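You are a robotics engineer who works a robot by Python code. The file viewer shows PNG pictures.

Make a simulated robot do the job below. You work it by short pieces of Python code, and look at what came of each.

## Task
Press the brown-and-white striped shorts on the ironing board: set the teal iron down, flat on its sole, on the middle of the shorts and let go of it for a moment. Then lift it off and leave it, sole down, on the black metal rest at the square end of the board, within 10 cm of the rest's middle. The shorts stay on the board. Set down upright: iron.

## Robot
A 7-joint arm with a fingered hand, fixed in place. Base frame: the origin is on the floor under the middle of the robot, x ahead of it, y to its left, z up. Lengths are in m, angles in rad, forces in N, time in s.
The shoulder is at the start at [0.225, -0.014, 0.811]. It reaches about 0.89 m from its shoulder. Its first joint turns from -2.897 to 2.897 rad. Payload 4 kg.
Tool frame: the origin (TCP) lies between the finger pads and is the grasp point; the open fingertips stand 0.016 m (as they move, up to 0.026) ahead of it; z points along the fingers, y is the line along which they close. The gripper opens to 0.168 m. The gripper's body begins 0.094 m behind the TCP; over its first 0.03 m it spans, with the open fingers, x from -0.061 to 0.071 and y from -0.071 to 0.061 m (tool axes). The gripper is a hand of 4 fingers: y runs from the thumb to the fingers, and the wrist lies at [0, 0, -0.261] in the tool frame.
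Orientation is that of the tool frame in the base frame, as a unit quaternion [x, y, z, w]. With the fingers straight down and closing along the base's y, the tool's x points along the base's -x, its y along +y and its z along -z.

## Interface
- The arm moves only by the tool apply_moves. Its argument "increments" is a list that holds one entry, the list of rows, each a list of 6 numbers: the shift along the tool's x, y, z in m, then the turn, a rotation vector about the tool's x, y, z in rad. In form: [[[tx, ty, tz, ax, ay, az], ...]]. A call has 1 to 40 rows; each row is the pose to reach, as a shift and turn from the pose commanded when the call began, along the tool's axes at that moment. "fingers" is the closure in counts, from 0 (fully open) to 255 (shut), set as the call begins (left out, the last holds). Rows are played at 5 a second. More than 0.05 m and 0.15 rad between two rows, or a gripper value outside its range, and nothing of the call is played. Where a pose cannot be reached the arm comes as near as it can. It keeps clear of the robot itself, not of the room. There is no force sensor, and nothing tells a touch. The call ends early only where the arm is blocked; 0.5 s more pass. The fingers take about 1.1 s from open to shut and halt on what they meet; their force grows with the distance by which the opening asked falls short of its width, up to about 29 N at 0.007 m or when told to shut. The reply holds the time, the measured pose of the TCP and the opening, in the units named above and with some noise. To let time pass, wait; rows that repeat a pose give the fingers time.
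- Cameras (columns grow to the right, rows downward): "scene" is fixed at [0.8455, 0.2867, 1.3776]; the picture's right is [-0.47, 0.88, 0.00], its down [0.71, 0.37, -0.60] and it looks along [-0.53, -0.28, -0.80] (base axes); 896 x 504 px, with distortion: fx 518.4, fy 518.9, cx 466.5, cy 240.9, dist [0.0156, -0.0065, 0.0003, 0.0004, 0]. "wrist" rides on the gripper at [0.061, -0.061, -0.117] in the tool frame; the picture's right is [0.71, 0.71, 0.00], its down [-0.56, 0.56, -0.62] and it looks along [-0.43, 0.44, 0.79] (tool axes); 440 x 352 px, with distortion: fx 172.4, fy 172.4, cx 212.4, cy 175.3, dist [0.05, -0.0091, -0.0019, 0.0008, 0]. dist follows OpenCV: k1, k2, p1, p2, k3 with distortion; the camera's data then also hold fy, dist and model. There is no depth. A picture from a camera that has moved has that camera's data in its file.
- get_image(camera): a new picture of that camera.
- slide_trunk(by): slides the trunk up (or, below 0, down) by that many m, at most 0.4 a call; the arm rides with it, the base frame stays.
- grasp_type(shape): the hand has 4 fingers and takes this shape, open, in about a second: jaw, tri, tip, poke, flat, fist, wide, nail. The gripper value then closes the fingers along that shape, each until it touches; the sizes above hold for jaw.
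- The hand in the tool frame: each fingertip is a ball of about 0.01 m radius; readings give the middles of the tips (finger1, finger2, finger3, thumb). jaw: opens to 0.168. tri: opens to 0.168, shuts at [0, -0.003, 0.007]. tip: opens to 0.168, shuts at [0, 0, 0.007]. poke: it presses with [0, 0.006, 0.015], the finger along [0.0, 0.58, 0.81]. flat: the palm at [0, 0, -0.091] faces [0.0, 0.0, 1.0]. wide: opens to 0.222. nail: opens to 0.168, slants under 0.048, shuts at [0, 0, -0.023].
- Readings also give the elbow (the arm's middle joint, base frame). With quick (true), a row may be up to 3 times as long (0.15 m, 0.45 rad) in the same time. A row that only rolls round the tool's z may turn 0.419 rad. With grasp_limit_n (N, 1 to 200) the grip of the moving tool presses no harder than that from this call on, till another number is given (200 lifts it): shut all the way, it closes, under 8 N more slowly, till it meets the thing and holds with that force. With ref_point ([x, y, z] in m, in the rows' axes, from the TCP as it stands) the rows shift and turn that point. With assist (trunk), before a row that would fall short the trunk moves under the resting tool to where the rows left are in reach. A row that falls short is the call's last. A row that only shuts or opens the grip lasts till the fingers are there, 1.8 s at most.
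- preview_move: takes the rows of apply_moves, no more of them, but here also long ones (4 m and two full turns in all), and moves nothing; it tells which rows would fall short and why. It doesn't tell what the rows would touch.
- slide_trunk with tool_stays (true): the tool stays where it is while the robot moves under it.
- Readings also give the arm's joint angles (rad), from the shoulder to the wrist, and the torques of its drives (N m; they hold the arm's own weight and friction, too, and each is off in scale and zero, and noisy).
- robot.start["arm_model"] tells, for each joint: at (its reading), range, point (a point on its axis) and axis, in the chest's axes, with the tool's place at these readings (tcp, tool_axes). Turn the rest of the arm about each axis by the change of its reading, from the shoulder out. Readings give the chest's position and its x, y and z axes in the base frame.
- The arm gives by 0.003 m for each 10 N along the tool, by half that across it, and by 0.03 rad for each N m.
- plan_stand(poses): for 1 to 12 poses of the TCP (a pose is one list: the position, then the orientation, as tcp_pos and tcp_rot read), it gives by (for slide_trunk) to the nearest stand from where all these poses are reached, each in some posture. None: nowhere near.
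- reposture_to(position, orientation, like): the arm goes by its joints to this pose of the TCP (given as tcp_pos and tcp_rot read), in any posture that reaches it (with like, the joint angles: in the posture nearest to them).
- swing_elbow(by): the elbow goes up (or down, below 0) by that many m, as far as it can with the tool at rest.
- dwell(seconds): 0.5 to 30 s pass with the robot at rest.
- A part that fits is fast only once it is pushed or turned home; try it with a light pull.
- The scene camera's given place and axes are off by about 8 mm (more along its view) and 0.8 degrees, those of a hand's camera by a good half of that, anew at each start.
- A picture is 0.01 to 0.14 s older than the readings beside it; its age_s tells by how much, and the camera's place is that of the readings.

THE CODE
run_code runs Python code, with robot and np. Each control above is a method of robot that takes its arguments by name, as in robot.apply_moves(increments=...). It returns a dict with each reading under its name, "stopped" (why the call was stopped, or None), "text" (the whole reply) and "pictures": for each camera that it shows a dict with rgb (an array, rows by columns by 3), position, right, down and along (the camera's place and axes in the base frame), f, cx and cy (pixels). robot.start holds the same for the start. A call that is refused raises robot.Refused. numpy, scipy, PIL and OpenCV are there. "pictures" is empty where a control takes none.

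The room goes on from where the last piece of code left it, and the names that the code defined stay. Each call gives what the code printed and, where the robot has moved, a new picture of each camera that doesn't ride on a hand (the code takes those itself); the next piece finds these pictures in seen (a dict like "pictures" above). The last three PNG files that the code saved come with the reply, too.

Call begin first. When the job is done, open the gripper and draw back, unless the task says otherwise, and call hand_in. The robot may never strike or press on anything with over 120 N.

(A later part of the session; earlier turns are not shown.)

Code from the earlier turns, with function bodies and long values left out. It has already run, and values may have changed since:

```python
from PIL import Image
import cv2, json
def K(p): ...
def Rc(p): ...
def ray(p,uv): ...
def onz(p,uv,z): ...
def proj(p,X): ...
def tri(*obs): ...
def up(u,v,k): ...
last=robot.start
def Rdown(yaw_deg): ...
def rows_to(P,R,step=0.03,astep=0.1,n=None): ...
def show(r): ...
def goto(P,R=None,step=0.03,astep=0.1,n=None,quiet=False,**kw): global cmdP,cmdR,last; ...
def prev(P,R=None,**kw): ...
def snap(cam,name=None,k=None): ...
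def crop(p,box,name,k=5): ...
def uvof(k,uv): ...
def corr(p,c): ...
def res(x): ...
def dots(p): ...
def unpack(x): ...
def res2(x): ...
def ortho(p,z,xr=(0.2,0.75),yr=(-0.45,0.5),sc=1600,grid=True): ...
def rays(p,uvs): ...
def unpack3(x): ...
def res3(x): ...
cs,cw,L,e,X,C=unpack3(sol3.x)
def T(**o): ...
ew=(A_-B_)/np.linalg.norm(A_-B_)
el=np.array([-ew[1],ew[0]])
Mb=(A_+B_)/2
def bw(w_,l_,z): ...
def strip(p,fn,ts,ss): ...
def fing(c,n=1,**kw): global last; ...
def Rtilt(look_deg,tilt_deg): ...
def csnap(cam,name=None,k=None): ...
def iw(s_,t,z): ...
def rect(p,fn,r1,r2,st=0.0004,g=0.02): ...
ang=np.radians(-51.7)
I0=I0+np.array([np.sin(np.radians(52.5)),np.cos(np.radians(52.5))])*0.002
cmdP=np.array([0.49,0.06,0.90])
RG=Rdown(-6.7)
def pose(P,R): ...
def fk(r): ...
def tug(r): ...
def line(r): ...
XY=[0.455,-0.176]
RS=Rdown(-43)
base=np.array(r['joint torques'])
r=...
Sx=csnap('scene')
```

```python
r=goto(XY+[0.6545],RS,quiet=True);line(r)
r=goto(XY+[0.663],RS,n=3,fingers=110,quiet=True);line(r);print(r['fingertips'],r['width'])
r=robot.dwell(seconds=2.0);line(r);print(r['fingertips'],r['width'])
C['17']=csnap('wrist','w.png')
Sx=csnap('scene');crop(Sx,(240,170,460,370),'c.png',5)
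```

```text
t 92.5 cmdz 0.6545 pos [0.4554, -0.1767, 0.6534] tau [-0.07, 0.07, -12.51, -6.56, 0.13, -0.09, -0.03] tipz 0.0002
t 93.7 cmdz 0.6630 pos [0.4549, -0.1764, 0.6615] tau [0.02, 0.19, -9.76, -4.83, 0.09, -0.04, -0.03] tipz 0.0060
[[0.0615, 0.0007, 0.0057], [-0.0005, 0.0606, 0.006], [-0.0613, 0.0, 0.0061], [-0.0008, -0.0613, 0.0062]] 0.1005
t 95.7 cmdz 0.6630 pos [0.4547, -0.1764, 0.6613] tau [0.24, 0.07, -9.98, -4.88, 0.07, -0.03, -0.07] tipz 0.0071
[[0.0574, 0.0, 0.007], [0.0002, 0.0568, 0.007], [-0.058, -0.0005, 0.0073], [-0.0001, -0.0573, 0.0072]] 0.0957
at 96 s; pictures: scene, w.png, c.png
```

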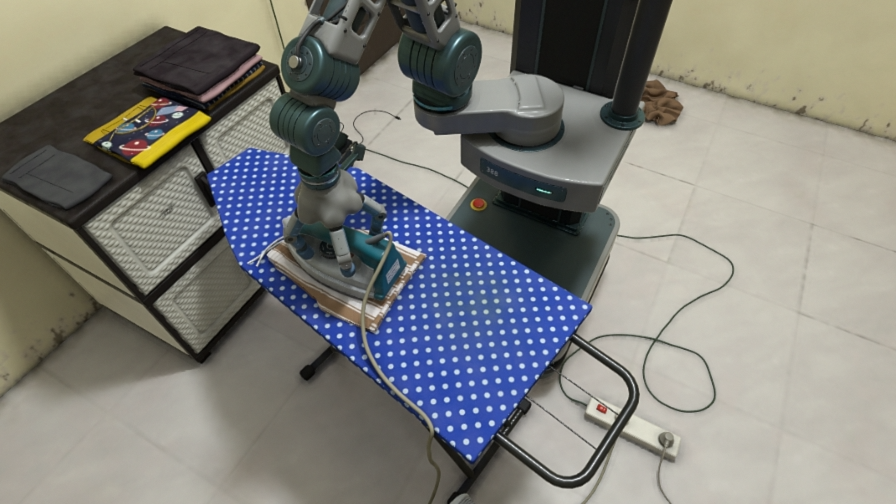

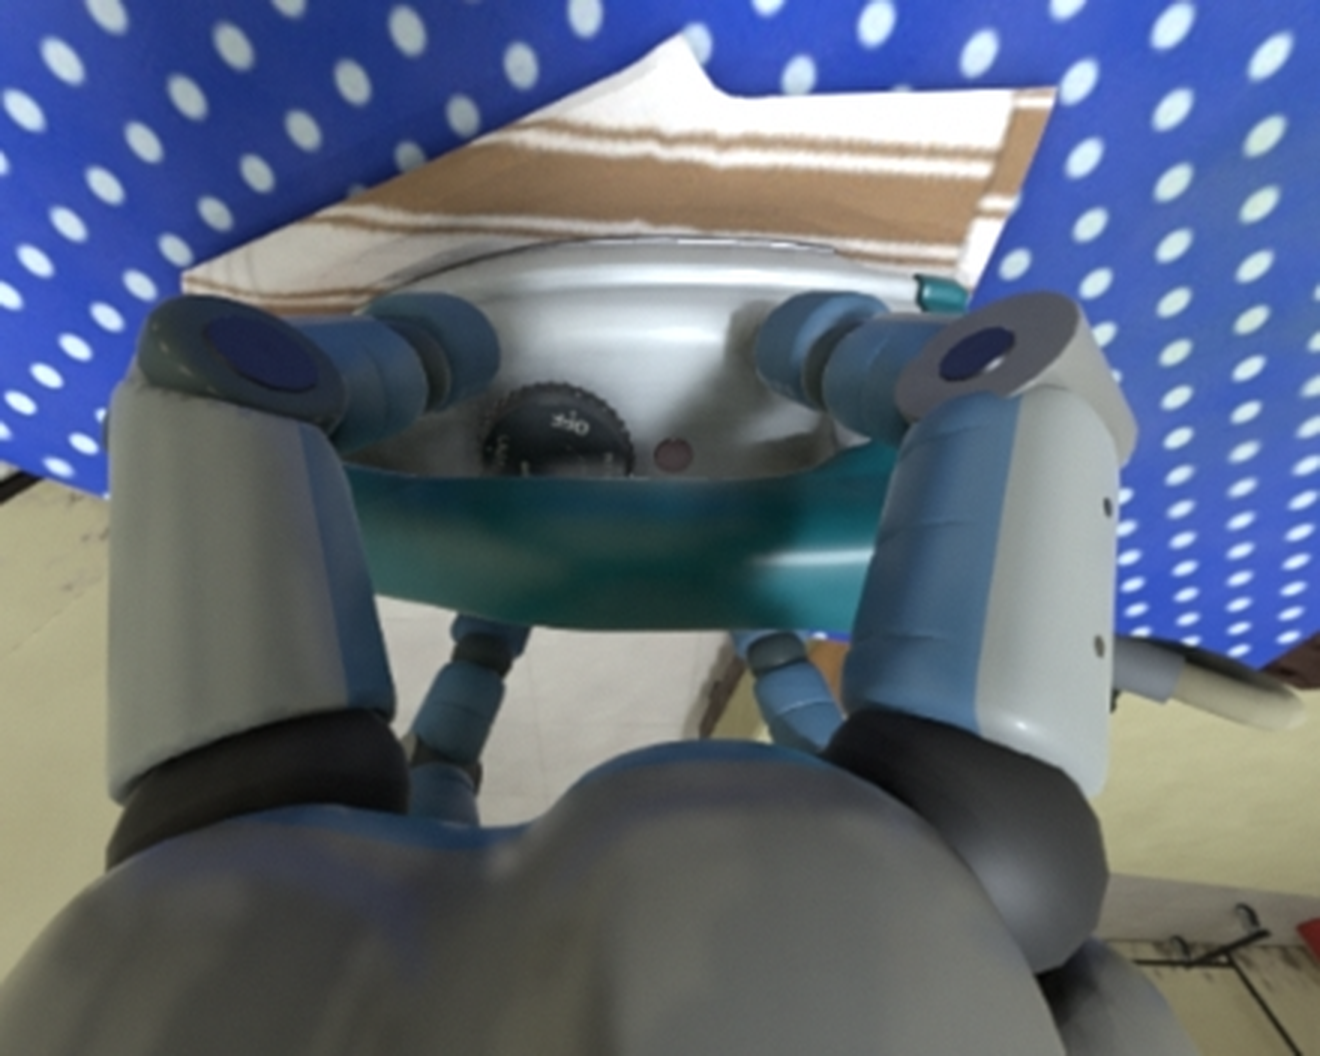

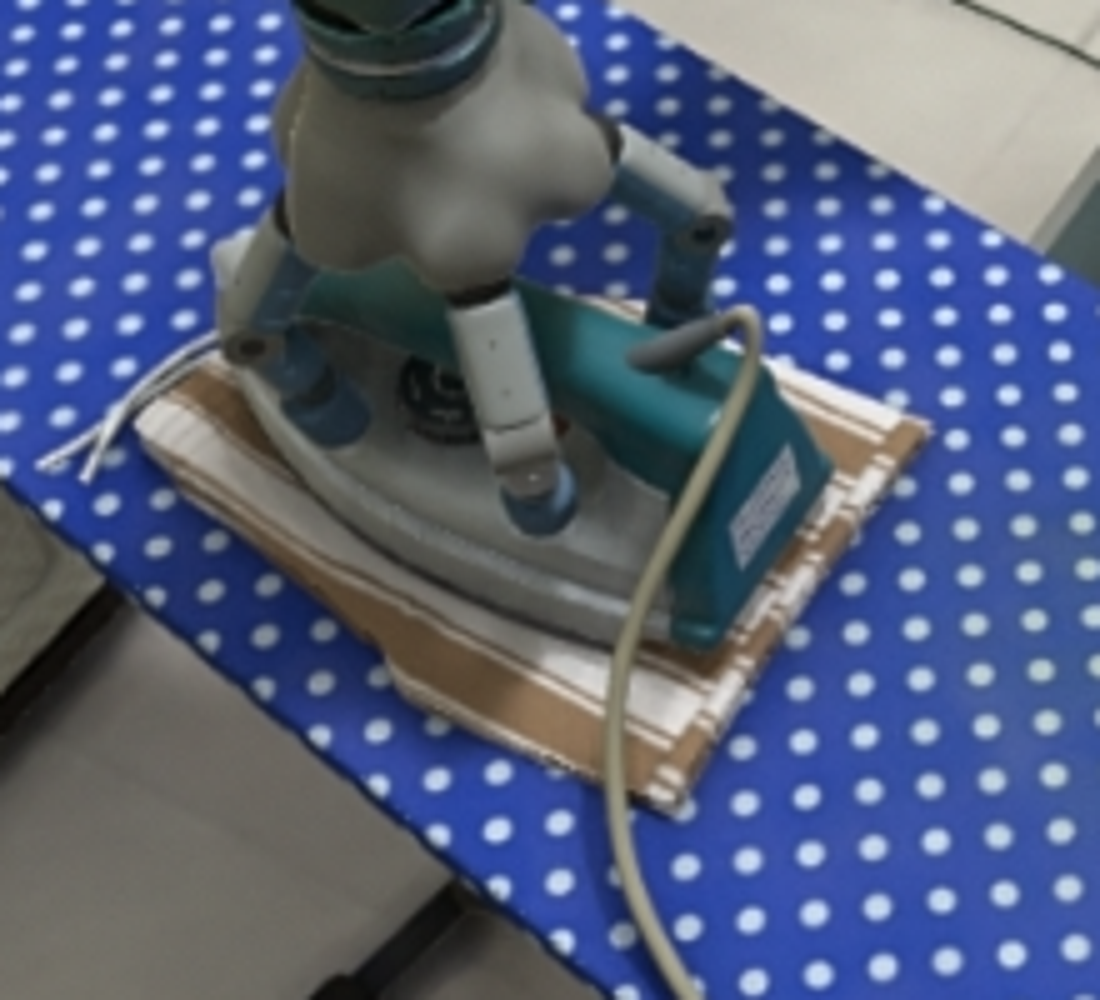

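```python
r=goto(XY+[0.74],RS,step=0.026,quiet=True);line(r)
Sa=csnap('scene');crop(Sa,(240,170,460,370),'c0.png',4)
r=goto(XY+[0.6625],RS,step=0.02,quiet=True);line(r);print(r['fingertips'])
r=fing(185,1)
r=fing(215,2);line(r)
C['18']=csnap('wrist','w.png')
ft=np.array(r['fingertips'])
if np.abs(ft[:,:2]).max()<0.02:
    r=goto(XY+[0.70],RS,step=0.007,quiet=True);line(r);print(r['fingertips'])
C['19']=csnap('wrist','w.png')
Sx=csnap('scene');crop(Sx,(240,170,460,370),'c.png',4)
```

```text
t 96.8 cmdz 0.7400 pos [0.4516, -0.174, 0.7395] tau [-0.19, 0.41, -8.31, -6.41, -0.01, 0.05, -0.07] tipz 0.0071
t 98.1 cmdz 0.6625 pos [0.4545, -0.1767, 0.6621] tau [0.25, 0.24, -10.26, -5.14, 0.17, -0.04, -0.09] tipz 0.0071
[[0.0574, 0.0, 0.007], [0.0002, 0.0568, 0.007], [-0.058, -0.0005, 0.0073], [-0.0001, -0.0573, 0.0072]]
cmd 185 w 0.0452 [[0.029, 0.0001, 0.0044], [-0.0003, 0.0275, 0.0054], [-0.028, -0.0001, 0.0054], [-0.0002, -0.0302, 0.006]] None
cmd 215 w 0.0277 [[0.0128, 0.0006, 0.0022], [0.0004, 0.0139, 0.0017], [-0.0128, 0.0, 0.0028], [0.0001, -0.0139, 0.0017]] None
t 100.9 cmdz 0.6625 pos [0.4546, -0.1775, 0.659] tau [0.18, 0.08, -12.74, -6.9, 0.05, -0.09, -0.04] tipz 0.0021
t 102.7 cmdz 0.7000 pos [0.4558, -0.1783, 0.6994] tau [-0.08, 0.02, -12.24, -7.82, 0.07, 0.02, 0.02] tipz 0.0034
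[[0.0171, 0.0004, 0.0037], [-0.0003, 0.0172, 0.0032], [-0.0172, 0.0008, 0.0027], [0.0007, -0.0165, 0.0041]]
at 103 s; pictures: scene, c0.png, w.png, c.png
```

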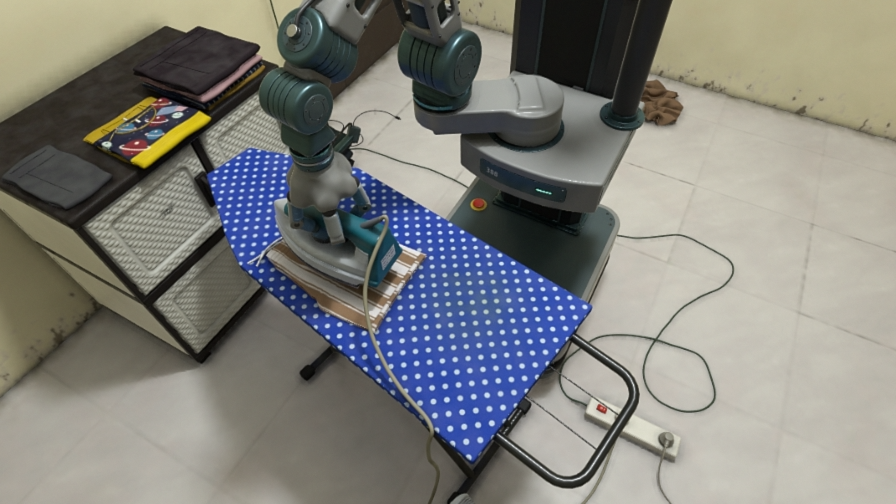

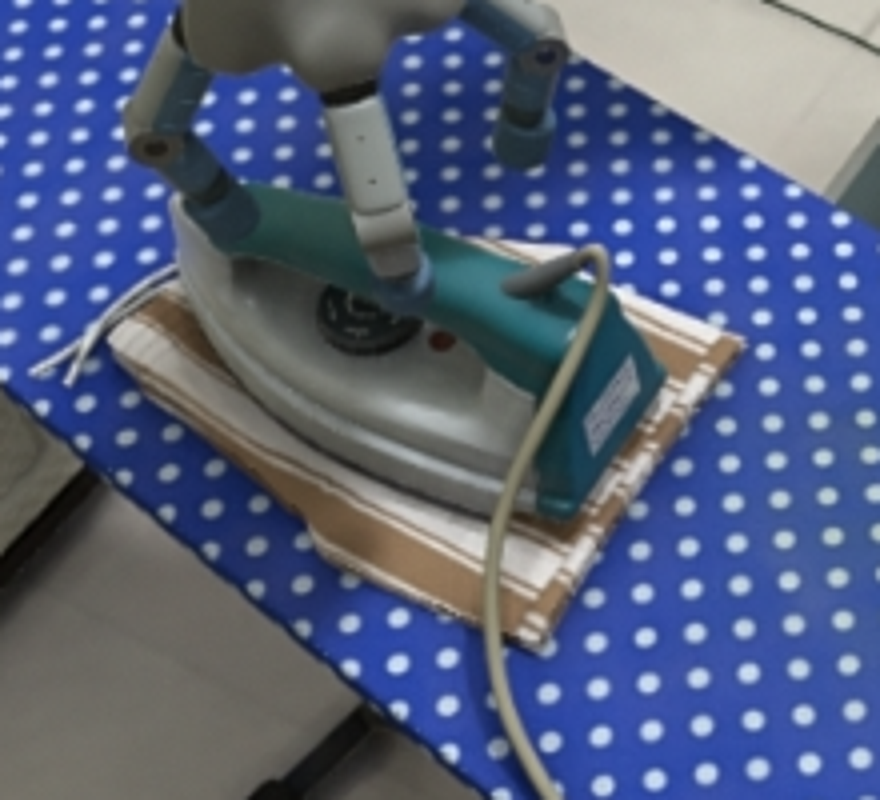

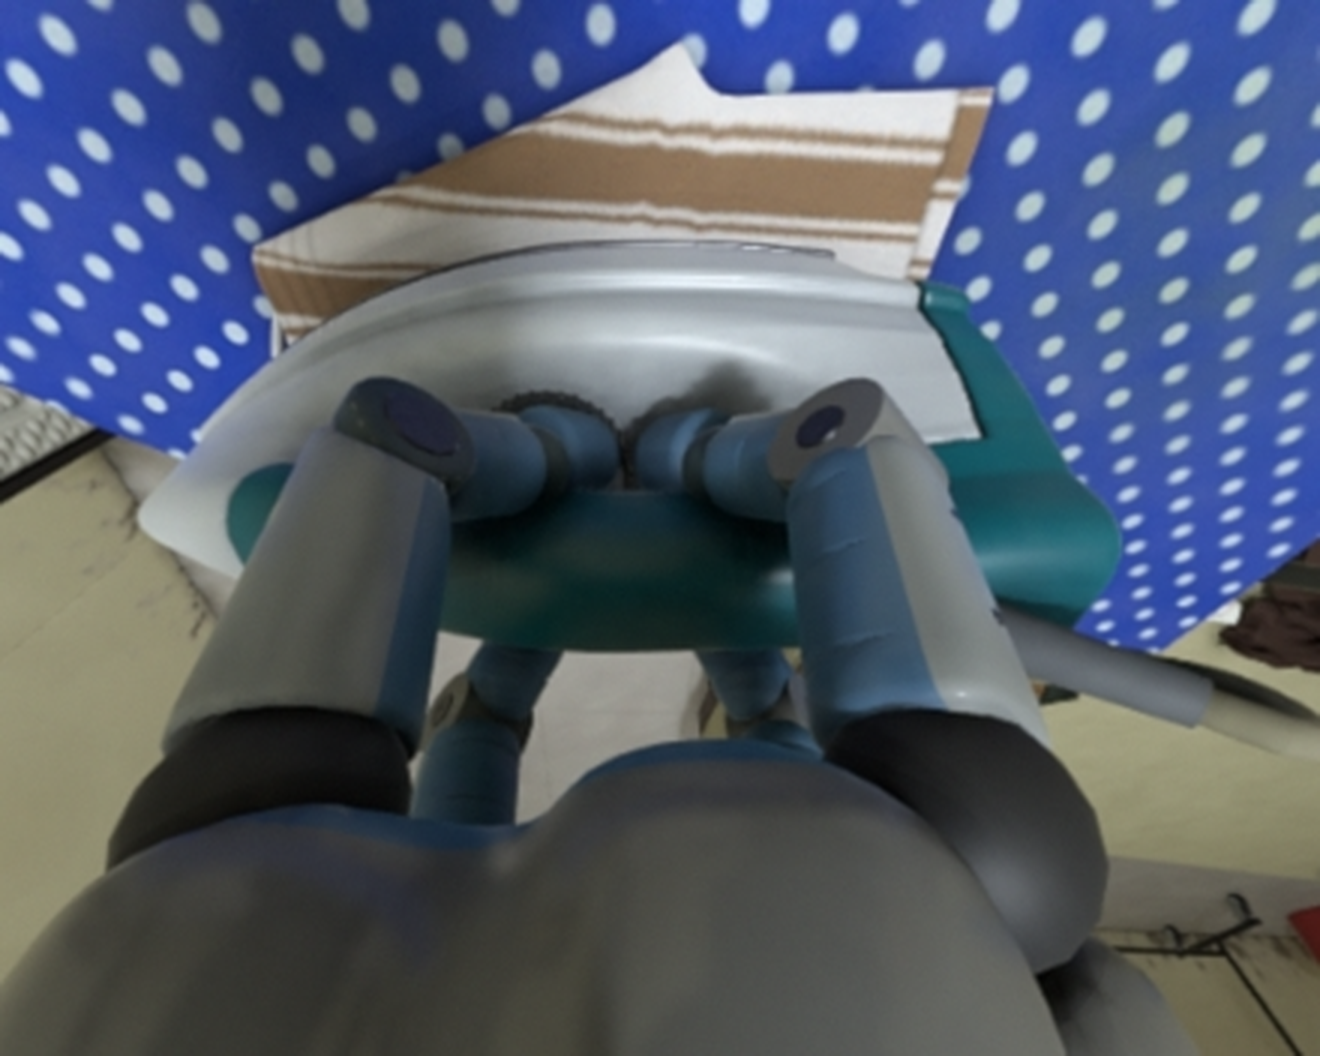

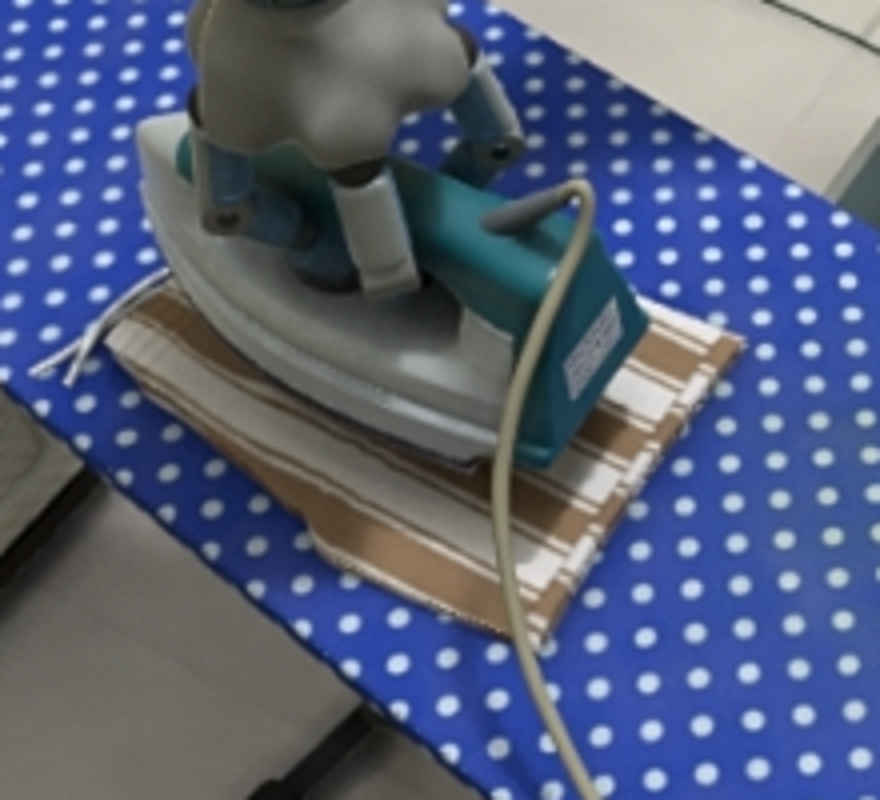

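```python
r=fing(255,3);line(r)
r=robot.dwell(seconds=1.5);line(r);print(r['fingertips'],r['width'])
C['20']=csnap('wrist','w.png')
Sx=csnap('scene');crop(Sx,(240,170,460,370),'c.png',4)
```

```text
cmd 255 w 0.0283 [[0.0094, 0.0003, -0.0004], [-0.0004, 0.0093, 0.0006], [-0.0101, 0.0004, -0.0008], [0.0, -0.0109, -0.0004]] None
t 103.8 cmdz 0.7000 pos [0.4558, -0.1782, 0.6993] tau [0.26, -0.03, -12.12, -7.59, 0.07, -0.06, -0.02] tipz -0.0003
t 105.4 cmdz 0.7000 pos [0.4558, -0.1782, 0.6993] tau [0.31, 0.09, -11.93, -7.6, 0.06, -0.06, -0.03] tipz -0.0003
[[0.0094, 0.0003, -0.0004], [-0.0004, 0.0093, 0.0006], [-0.0101, 0.0004, -0.0008], [0.0, -0.0109, -0.0004]] 0.0283
at 105 s; pictures: scene, w.png, c.png
```

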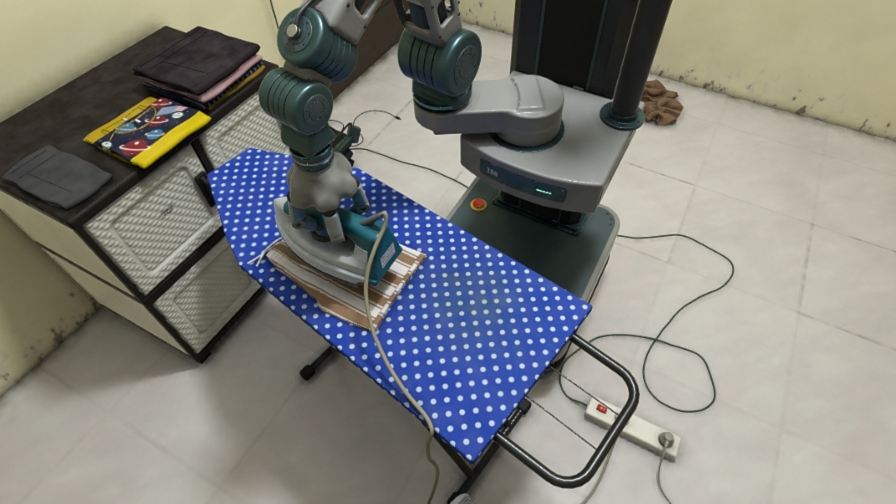

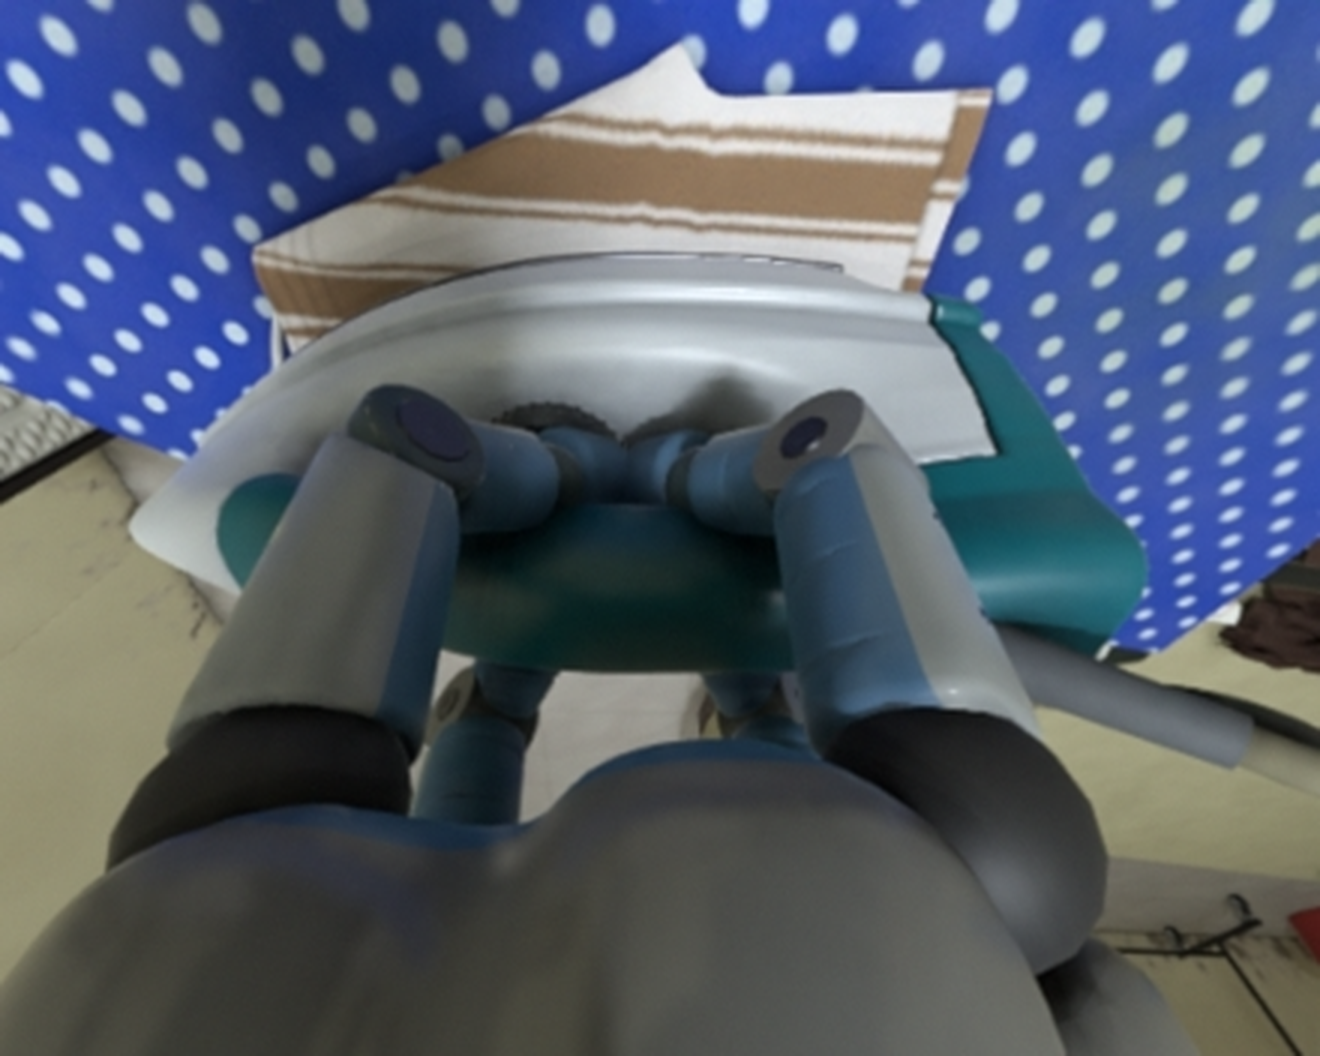

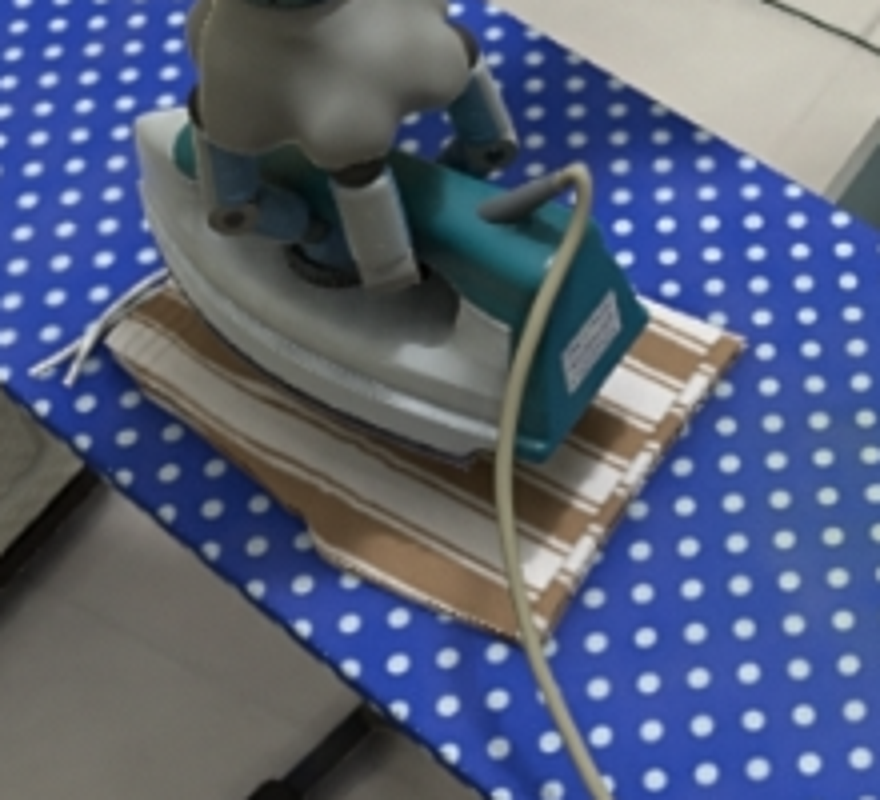

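```python
tiles=[]
for P,y in (([0.46,-0.07,0.73],-65),([0.465,0.04,0.73],-105),([0.475,0.14,0.73],-146)):
    r=goto(P,Rdown(y),step=0.012,astep=0.05); print(r['fingertips'])
    Sx=csnap('scene'); tiles.append(cv2.resize(Sx['rgb'][170:504,300:660],None,fx=1.7,fy=1.7,interpolation=cv2.INTER_CUBIC))
    if tug(r)>1: print('tug');break
Image.fromarray(np.hstack(tiles)).save('c.png')
C['21']=csnap('wrist','w.png')
```

```text
t 107.9 stopped None pos [ 0.4604 -0.0704  0.7304] rot [ 0.535  0.845  0.    -0.001] w 0.0283
  q [0.766, -0.923, -0.01, 2.217, 0.0, 0.937, -0.283] tau [0.63, 0.0, -10.24, -7.89, -0.14, -0.08, -0.11]
[[0.0094, 0.0003, -0.0004], [0.0, 0.0099, -0.0007], [-0.0101, 0.0004, -0.0008], [0.0, -0.0109, -0.0004]]
t 111.4 stopped None pos [0.4654 0.0391 0.7297] rot [ 0.793  0.61   0.001 -0.001] w 0.0283
  q [0.501, -0.929, -0.009, 2.213, -0.003, 0.935, 0.688] tau [-0.52, 0.21, -10.45, -8.44, -0.09, -0.15, -0.01]
[[0.0094, 0.0003, -0.0004], [0.0, 0.0099, -0.0007], [-0.0101, 0.0004, -0.0008], [0.0, -0.0109, -0.0004]]
t 115.0 stopped None pos [0.474  0.1384 0.7288] rot [0.956 0.292 0.002 0.001] w 0.0282
  q [0.209, -0.817, 0.061, 2.135, 0.003, 0.941, 1.583] tau [0.52, -0.43, -11.81, -7.89, 0.0, -0.19, -0.1]
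[[0.0087, -0.0003, -0.0002], [0.0004, 0.0102, 0.0004], [-0.0101, 0.0004, -0.0008], [0.0004, -0.0107, -0.0002]]
at 115 s; pictures: scene, c.png, w.png
```

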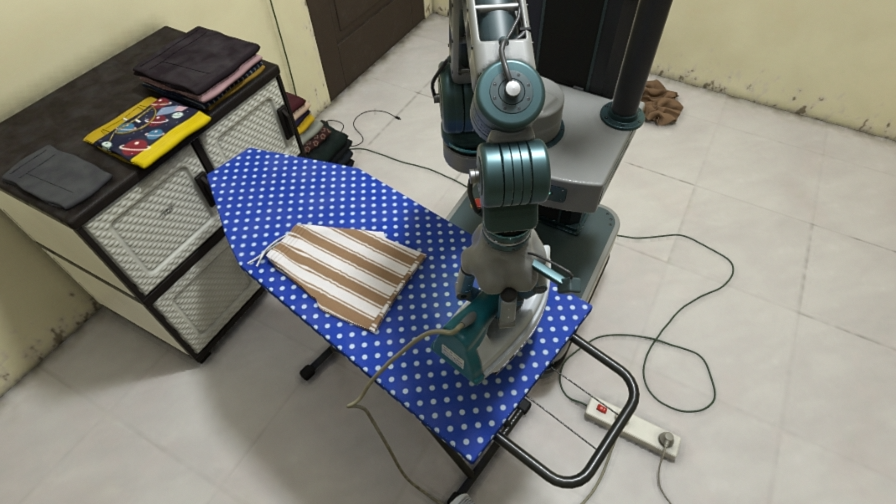

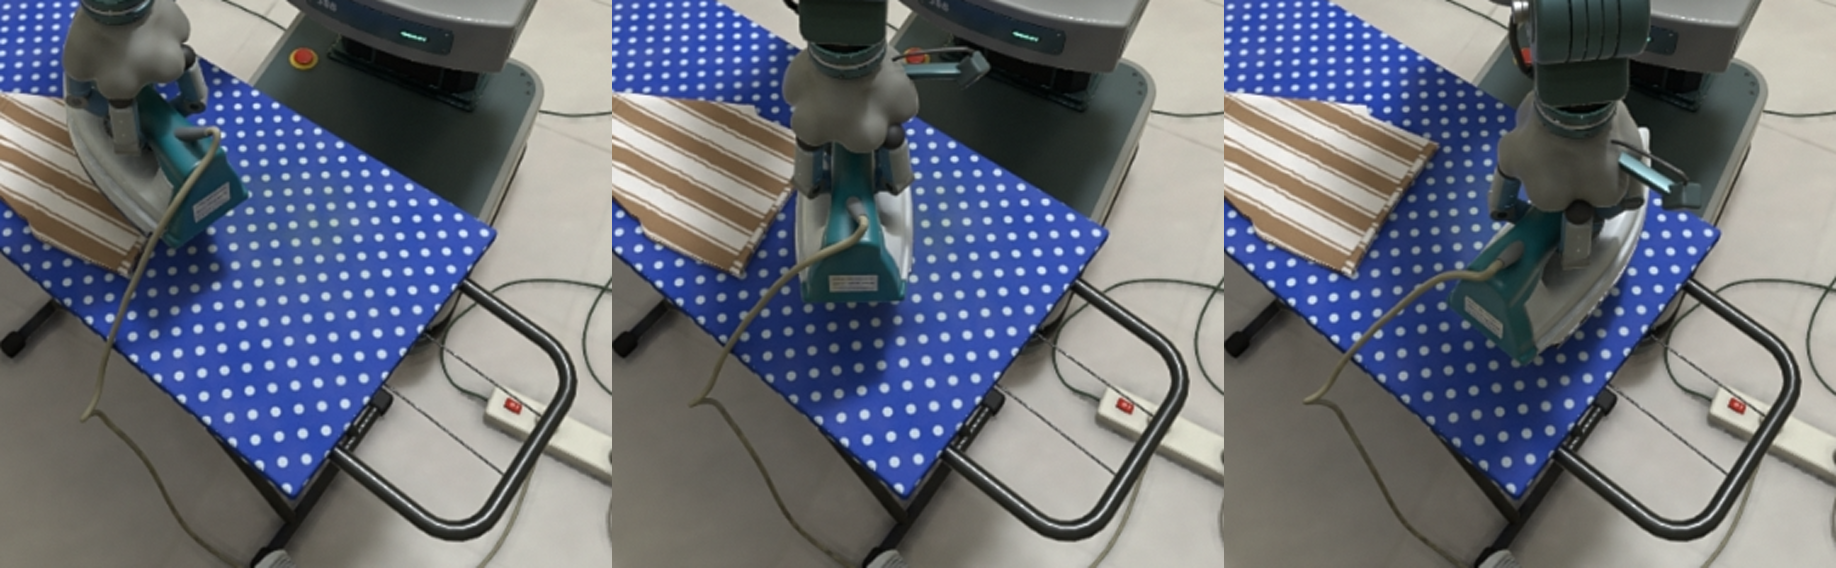

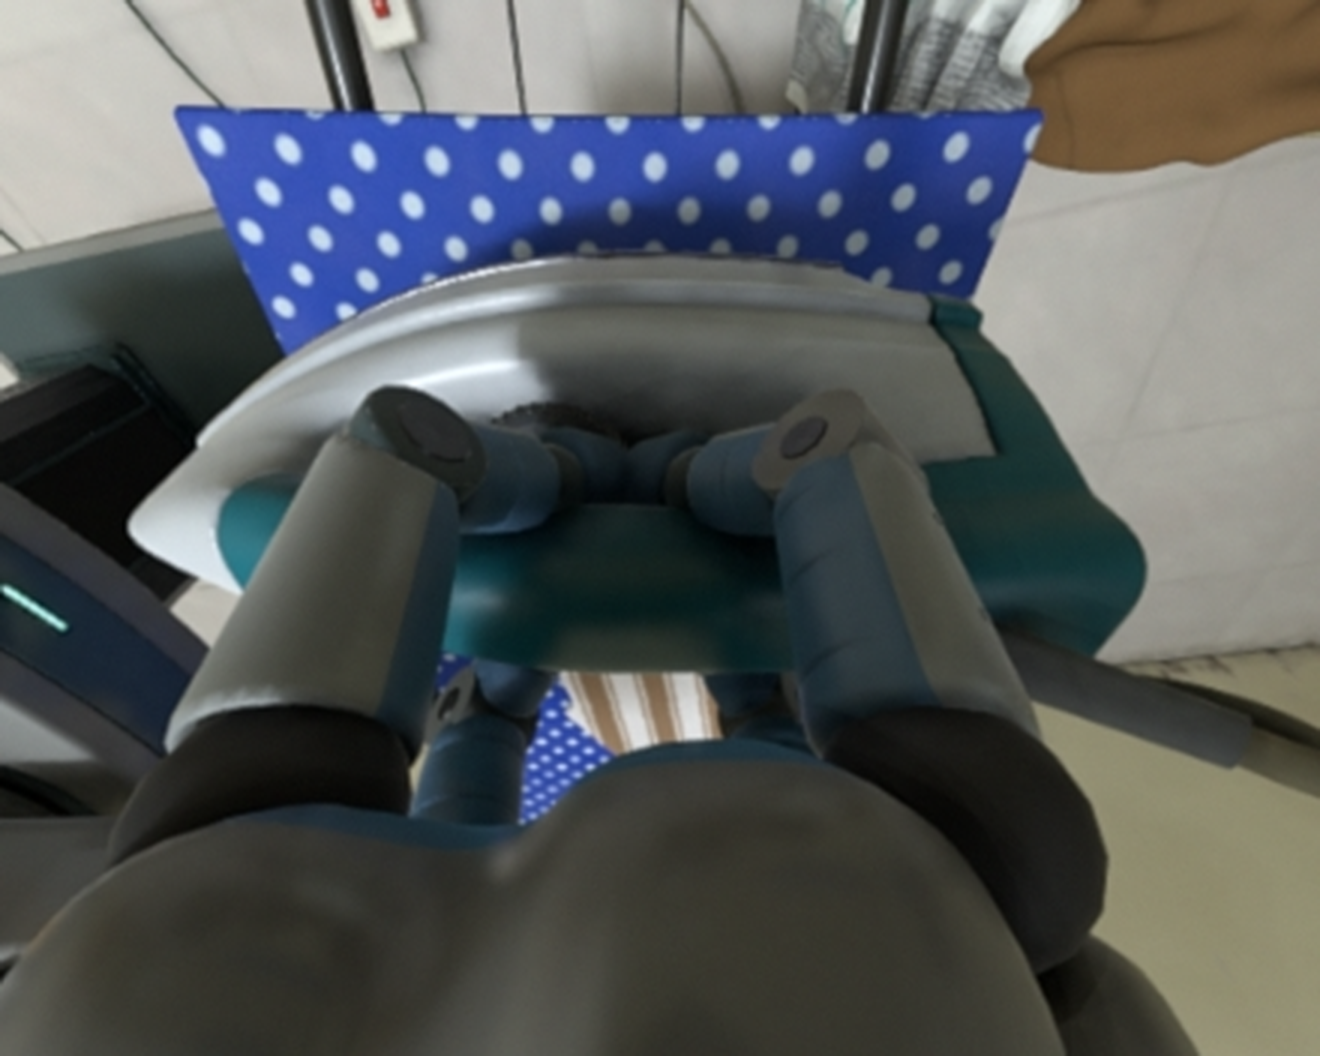

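```python
ea=np.array([np.cos(ang),np.sin(ang)]);eb=np.array([-ea[1],ea[0]])
for k,uv in (('11',(848,247)),('10',(826,228)),('11',(660,238))):
    P=onz(C[k],up(*uv,3),0.579); print('sole pt',k,((P[:2]-I0)@ea).round(4),((P[:2]-I0)@eb).round(4))
p=C['21']; P=onz(p,up(842,266,3),last['tcp_pos'][2]-0.067); print('rear corner rel TCP w,l',(P[:2]-np.array(last['tcp_pos'][:2]))@np.c_[ew,el])
for uv in ((176,106),(1042,111)):
    P=onz(p,up(*uv,3),0.576);print('corner',(P[:2]-Mb)@np.c_[ew,el])
RR=Rdown(-146)
r=goto(bw(0.035,0.071,0.73),RR,step=0.012); 
if tug(r)<1: r=goto(bw(0.035,0.071,0.675),RR,step=0.008)
r=robot.dwell(seconds=1.0);line(r)
C['22']=csnap('wrist','w.png')
Sx=csnap('scene');crop(Sx,(380,280,680,504),'c.png',5)
```

```text
sole pt 11 -0.0912 -0.0524
sole pt 10 -0.0994 -0.0492
sole pt 11 -0.0291 -0.0555
rear corner rel TCP w,l [0.06879294 0.05095245]
corner [-0.16908675  0.00259029]
corner [0.17045644 0.00031211]
t 118.3 stopped None pos [0.5323 0.288  0.7303] rot [ 0.956  0.292  0.    -0.002] w 0.0282
  q [-0.086, -0.644, 0.422, 1.634, -0.002, 1.086, 1.709] tau [0.39, -0.58, -17.37, -8.46, -0.02, -0.21, -0.04]
t 120.3 stopped None pos [0.5327 0.2881 0.6753] rot [ 0.956  0.292  0.001 -0.001] w 0.0282
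  q [-0.037, -0.709, 0.529, 1.672, 0.0, 0.939, 1.723] tau [-0.12, 0.41, -17.67, -8.28, -0.04, -0.21, -0.08]
t 121.4 cmdz 0.6750 pos [0.533, 0.2883, 0.675] tau [0.25, 0.0, -17.91, -8.03, 0.05, -0.09, -0.03] tipz -0.0004
at 121 s; pictures: scene, w.png, c.png
```

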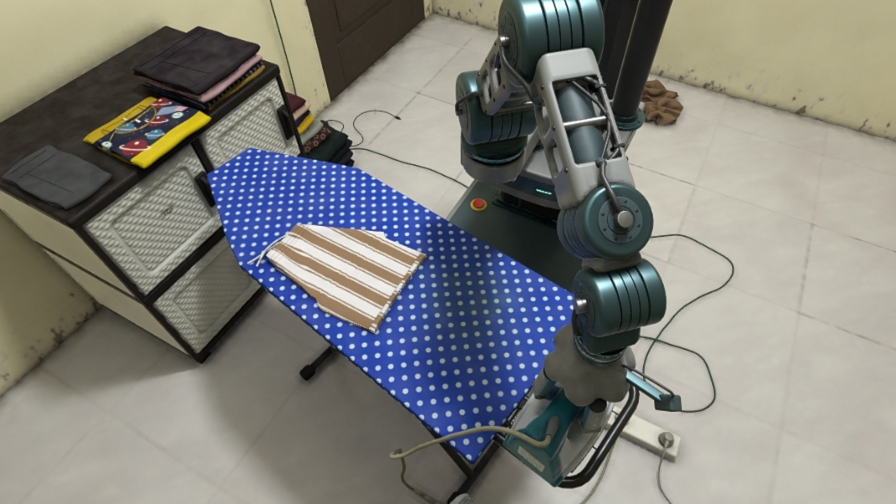

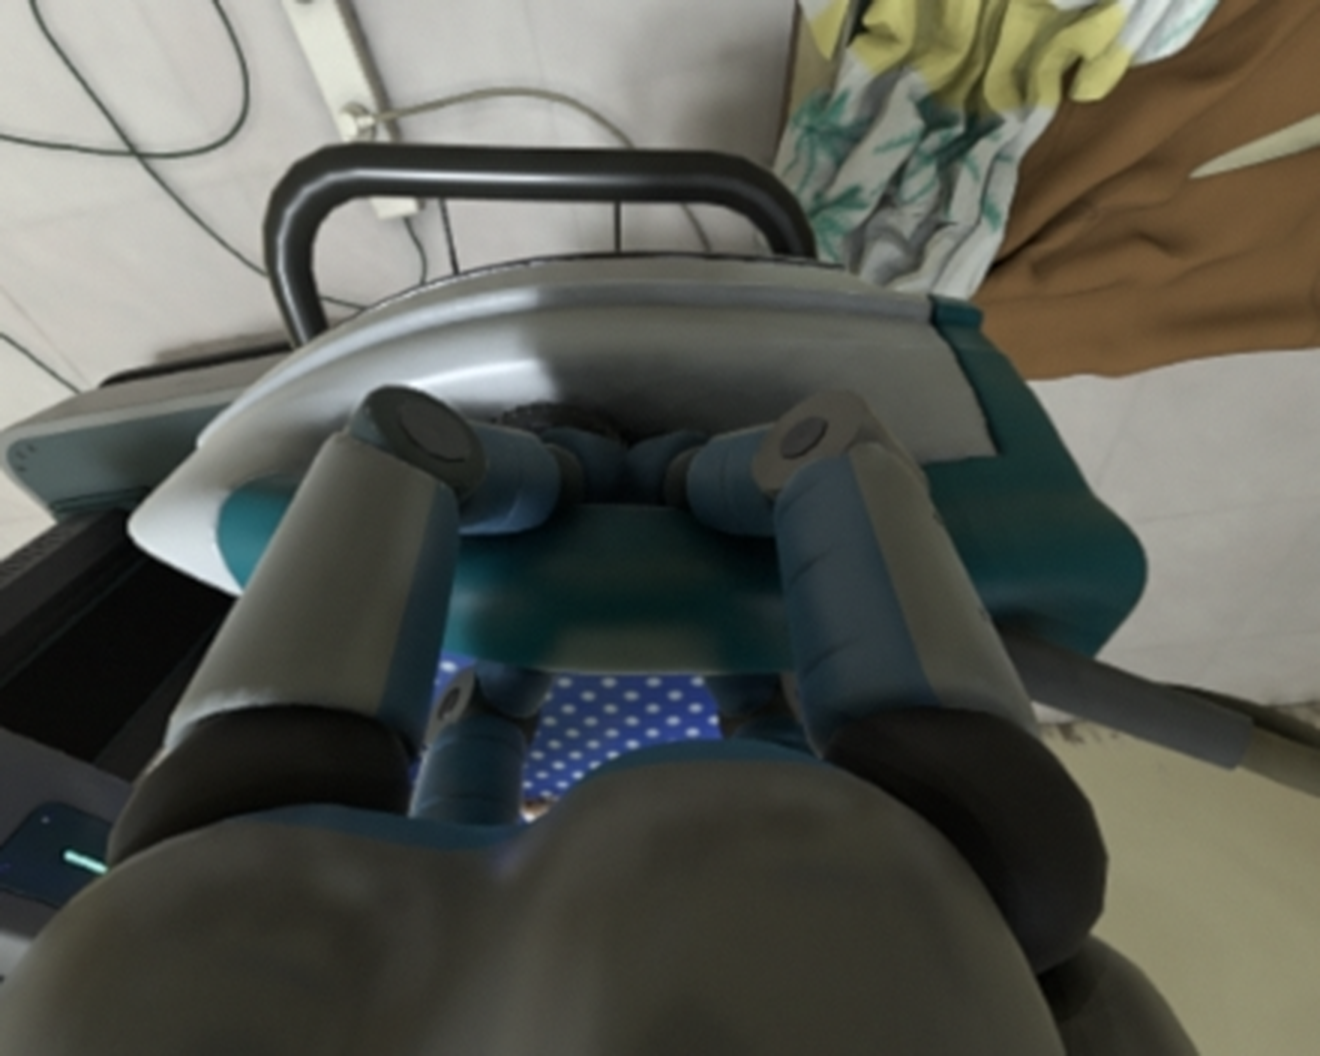

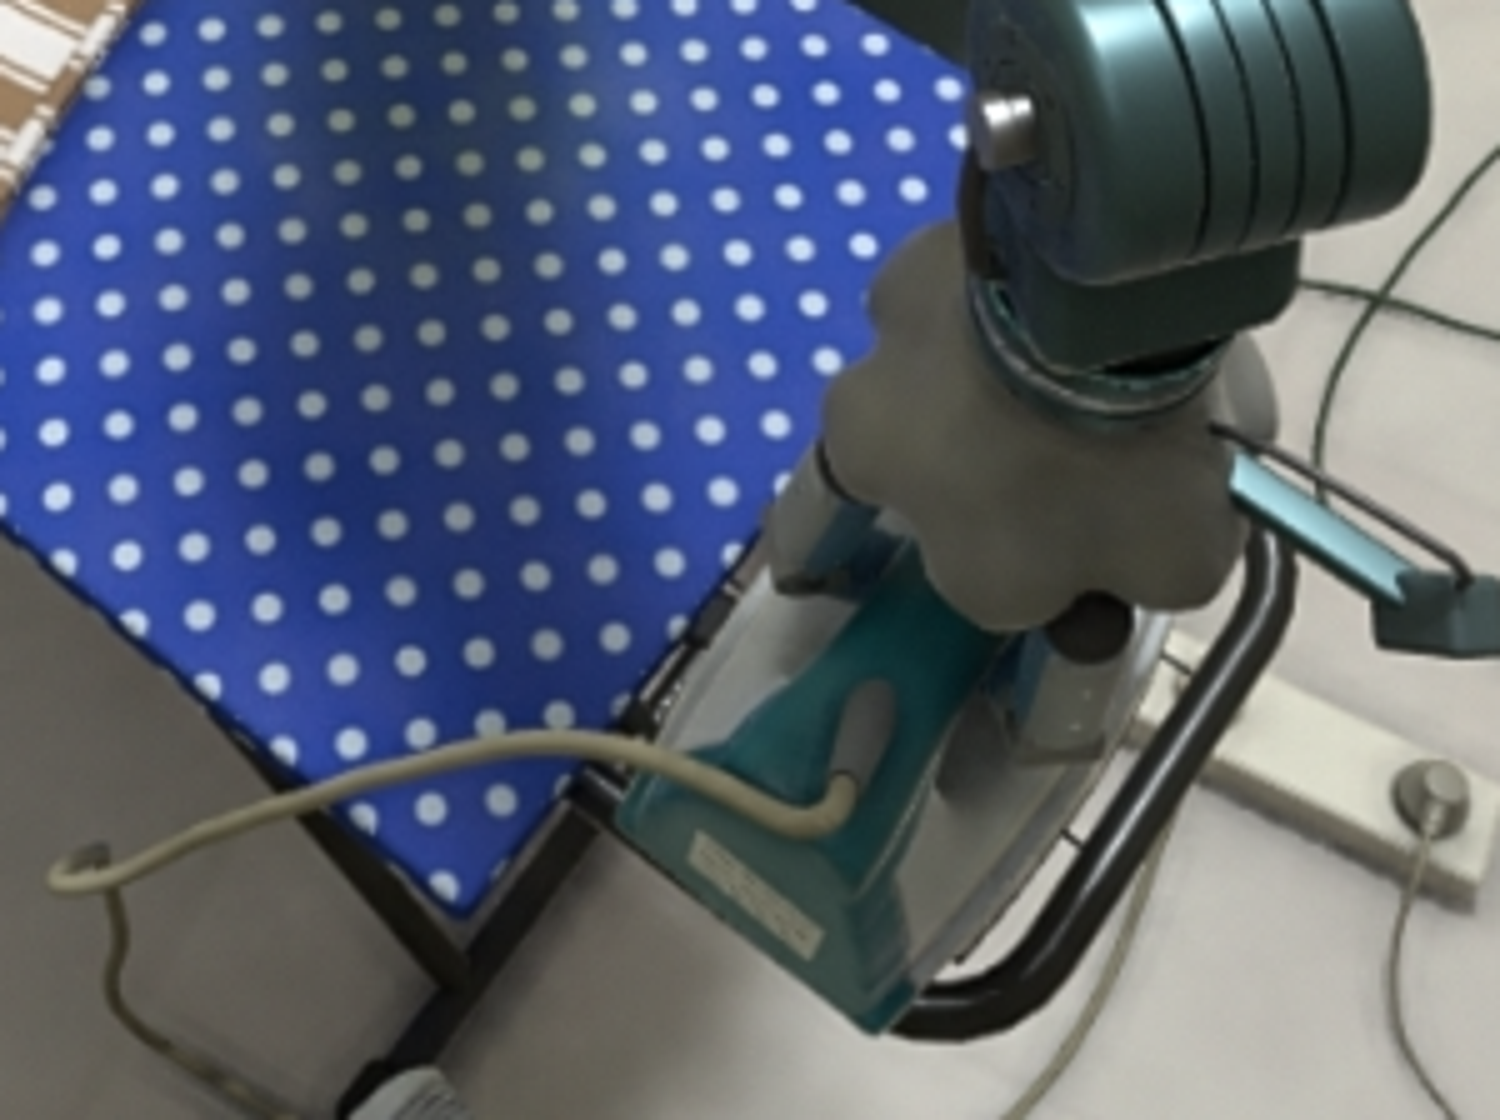

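```python
WL=(0.052,0.070)
r=goto(bw(*WL,0.655),RR,step=0.006,quiet=True);line(r)
r=goto(bw(*WL,0.640),RR,step=0.005,quiet=True);line(r)
r=goto(bw(*WL,0.636),RR,quiet=True);line(r)
base=np.array(r['joint torques'])
for z in np.arange(0.633,0.615,-0.0025):
    r=goto(bw(*WL,z),RR,quiet=True);line(r)
    t=np.array(r['joint torques'])
    if (t[2]-base[2])+(t[3]-base[3])>1.6: break
C['23']=csnap('wrist','w.png')
Sx=csnap('scene');crop(Sx,(380,280,680,504),'c.png',5)
```

```text
t 123.1 cmdz 0.6550 pos [0.5475, 0.2836, 0.6551] tau [0.59, -0.22, -18.65, -7.55, 0.07, -0.13, -0.02] tipz -0.0004
t 124.4 cmdz 0.6400 pos [0.5471, 0.2819, 0.6398] tau [0.24, -0.07, -18.83, -7.61, -0.01, -0.1, -0.02] tipz -0.0004
t 125.2 cmdz 0.6360 pos [0.5488, 0.2836, 0.6361] tau [0.27, -0.09, -18.92, -7.4, 0.06, -0.08, -0.03] tipz -0.0004
t 125.9 cmdz 0.6330 pos [0.5491, 0.2845, 0.6333] tau [0.28, 0.02, -18.94, -7.47, -0.02, -0.05, -0.02] tipz -0.0004
t 126.7 cmdz 0.6305 pos [0.5476, 0.2847, 0.6311] tau [0.33, -0.04, -19.01, -7.44, 0.05, -0.08, -0.02] tipz -0.0004
t 127.4 cmdz 0.6280 pos [0.5479, 0.2833, 0.6268] tau [0.24, -0.08, -18.85, -7.29, 0.02, -0.1, -0.01] tipz -0.0004
t 128.2 cmdz 0.6255 pos [0.5476, 0.2828, 0.6246] tau [-0.02, 0.01, -18.8, -7.41, 0.01, -0.09, -0.02] tipz -0.0004
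t 128.9 cmdz 0.6230 pos [0.5486, 0.2835, 0.6235] tau [0.49, -0.28, -18.01, -6.61, 0.06, -0.13, -0.03] tipz -0.0004
at 129 s; pictures: scene, w.png, c.png
```

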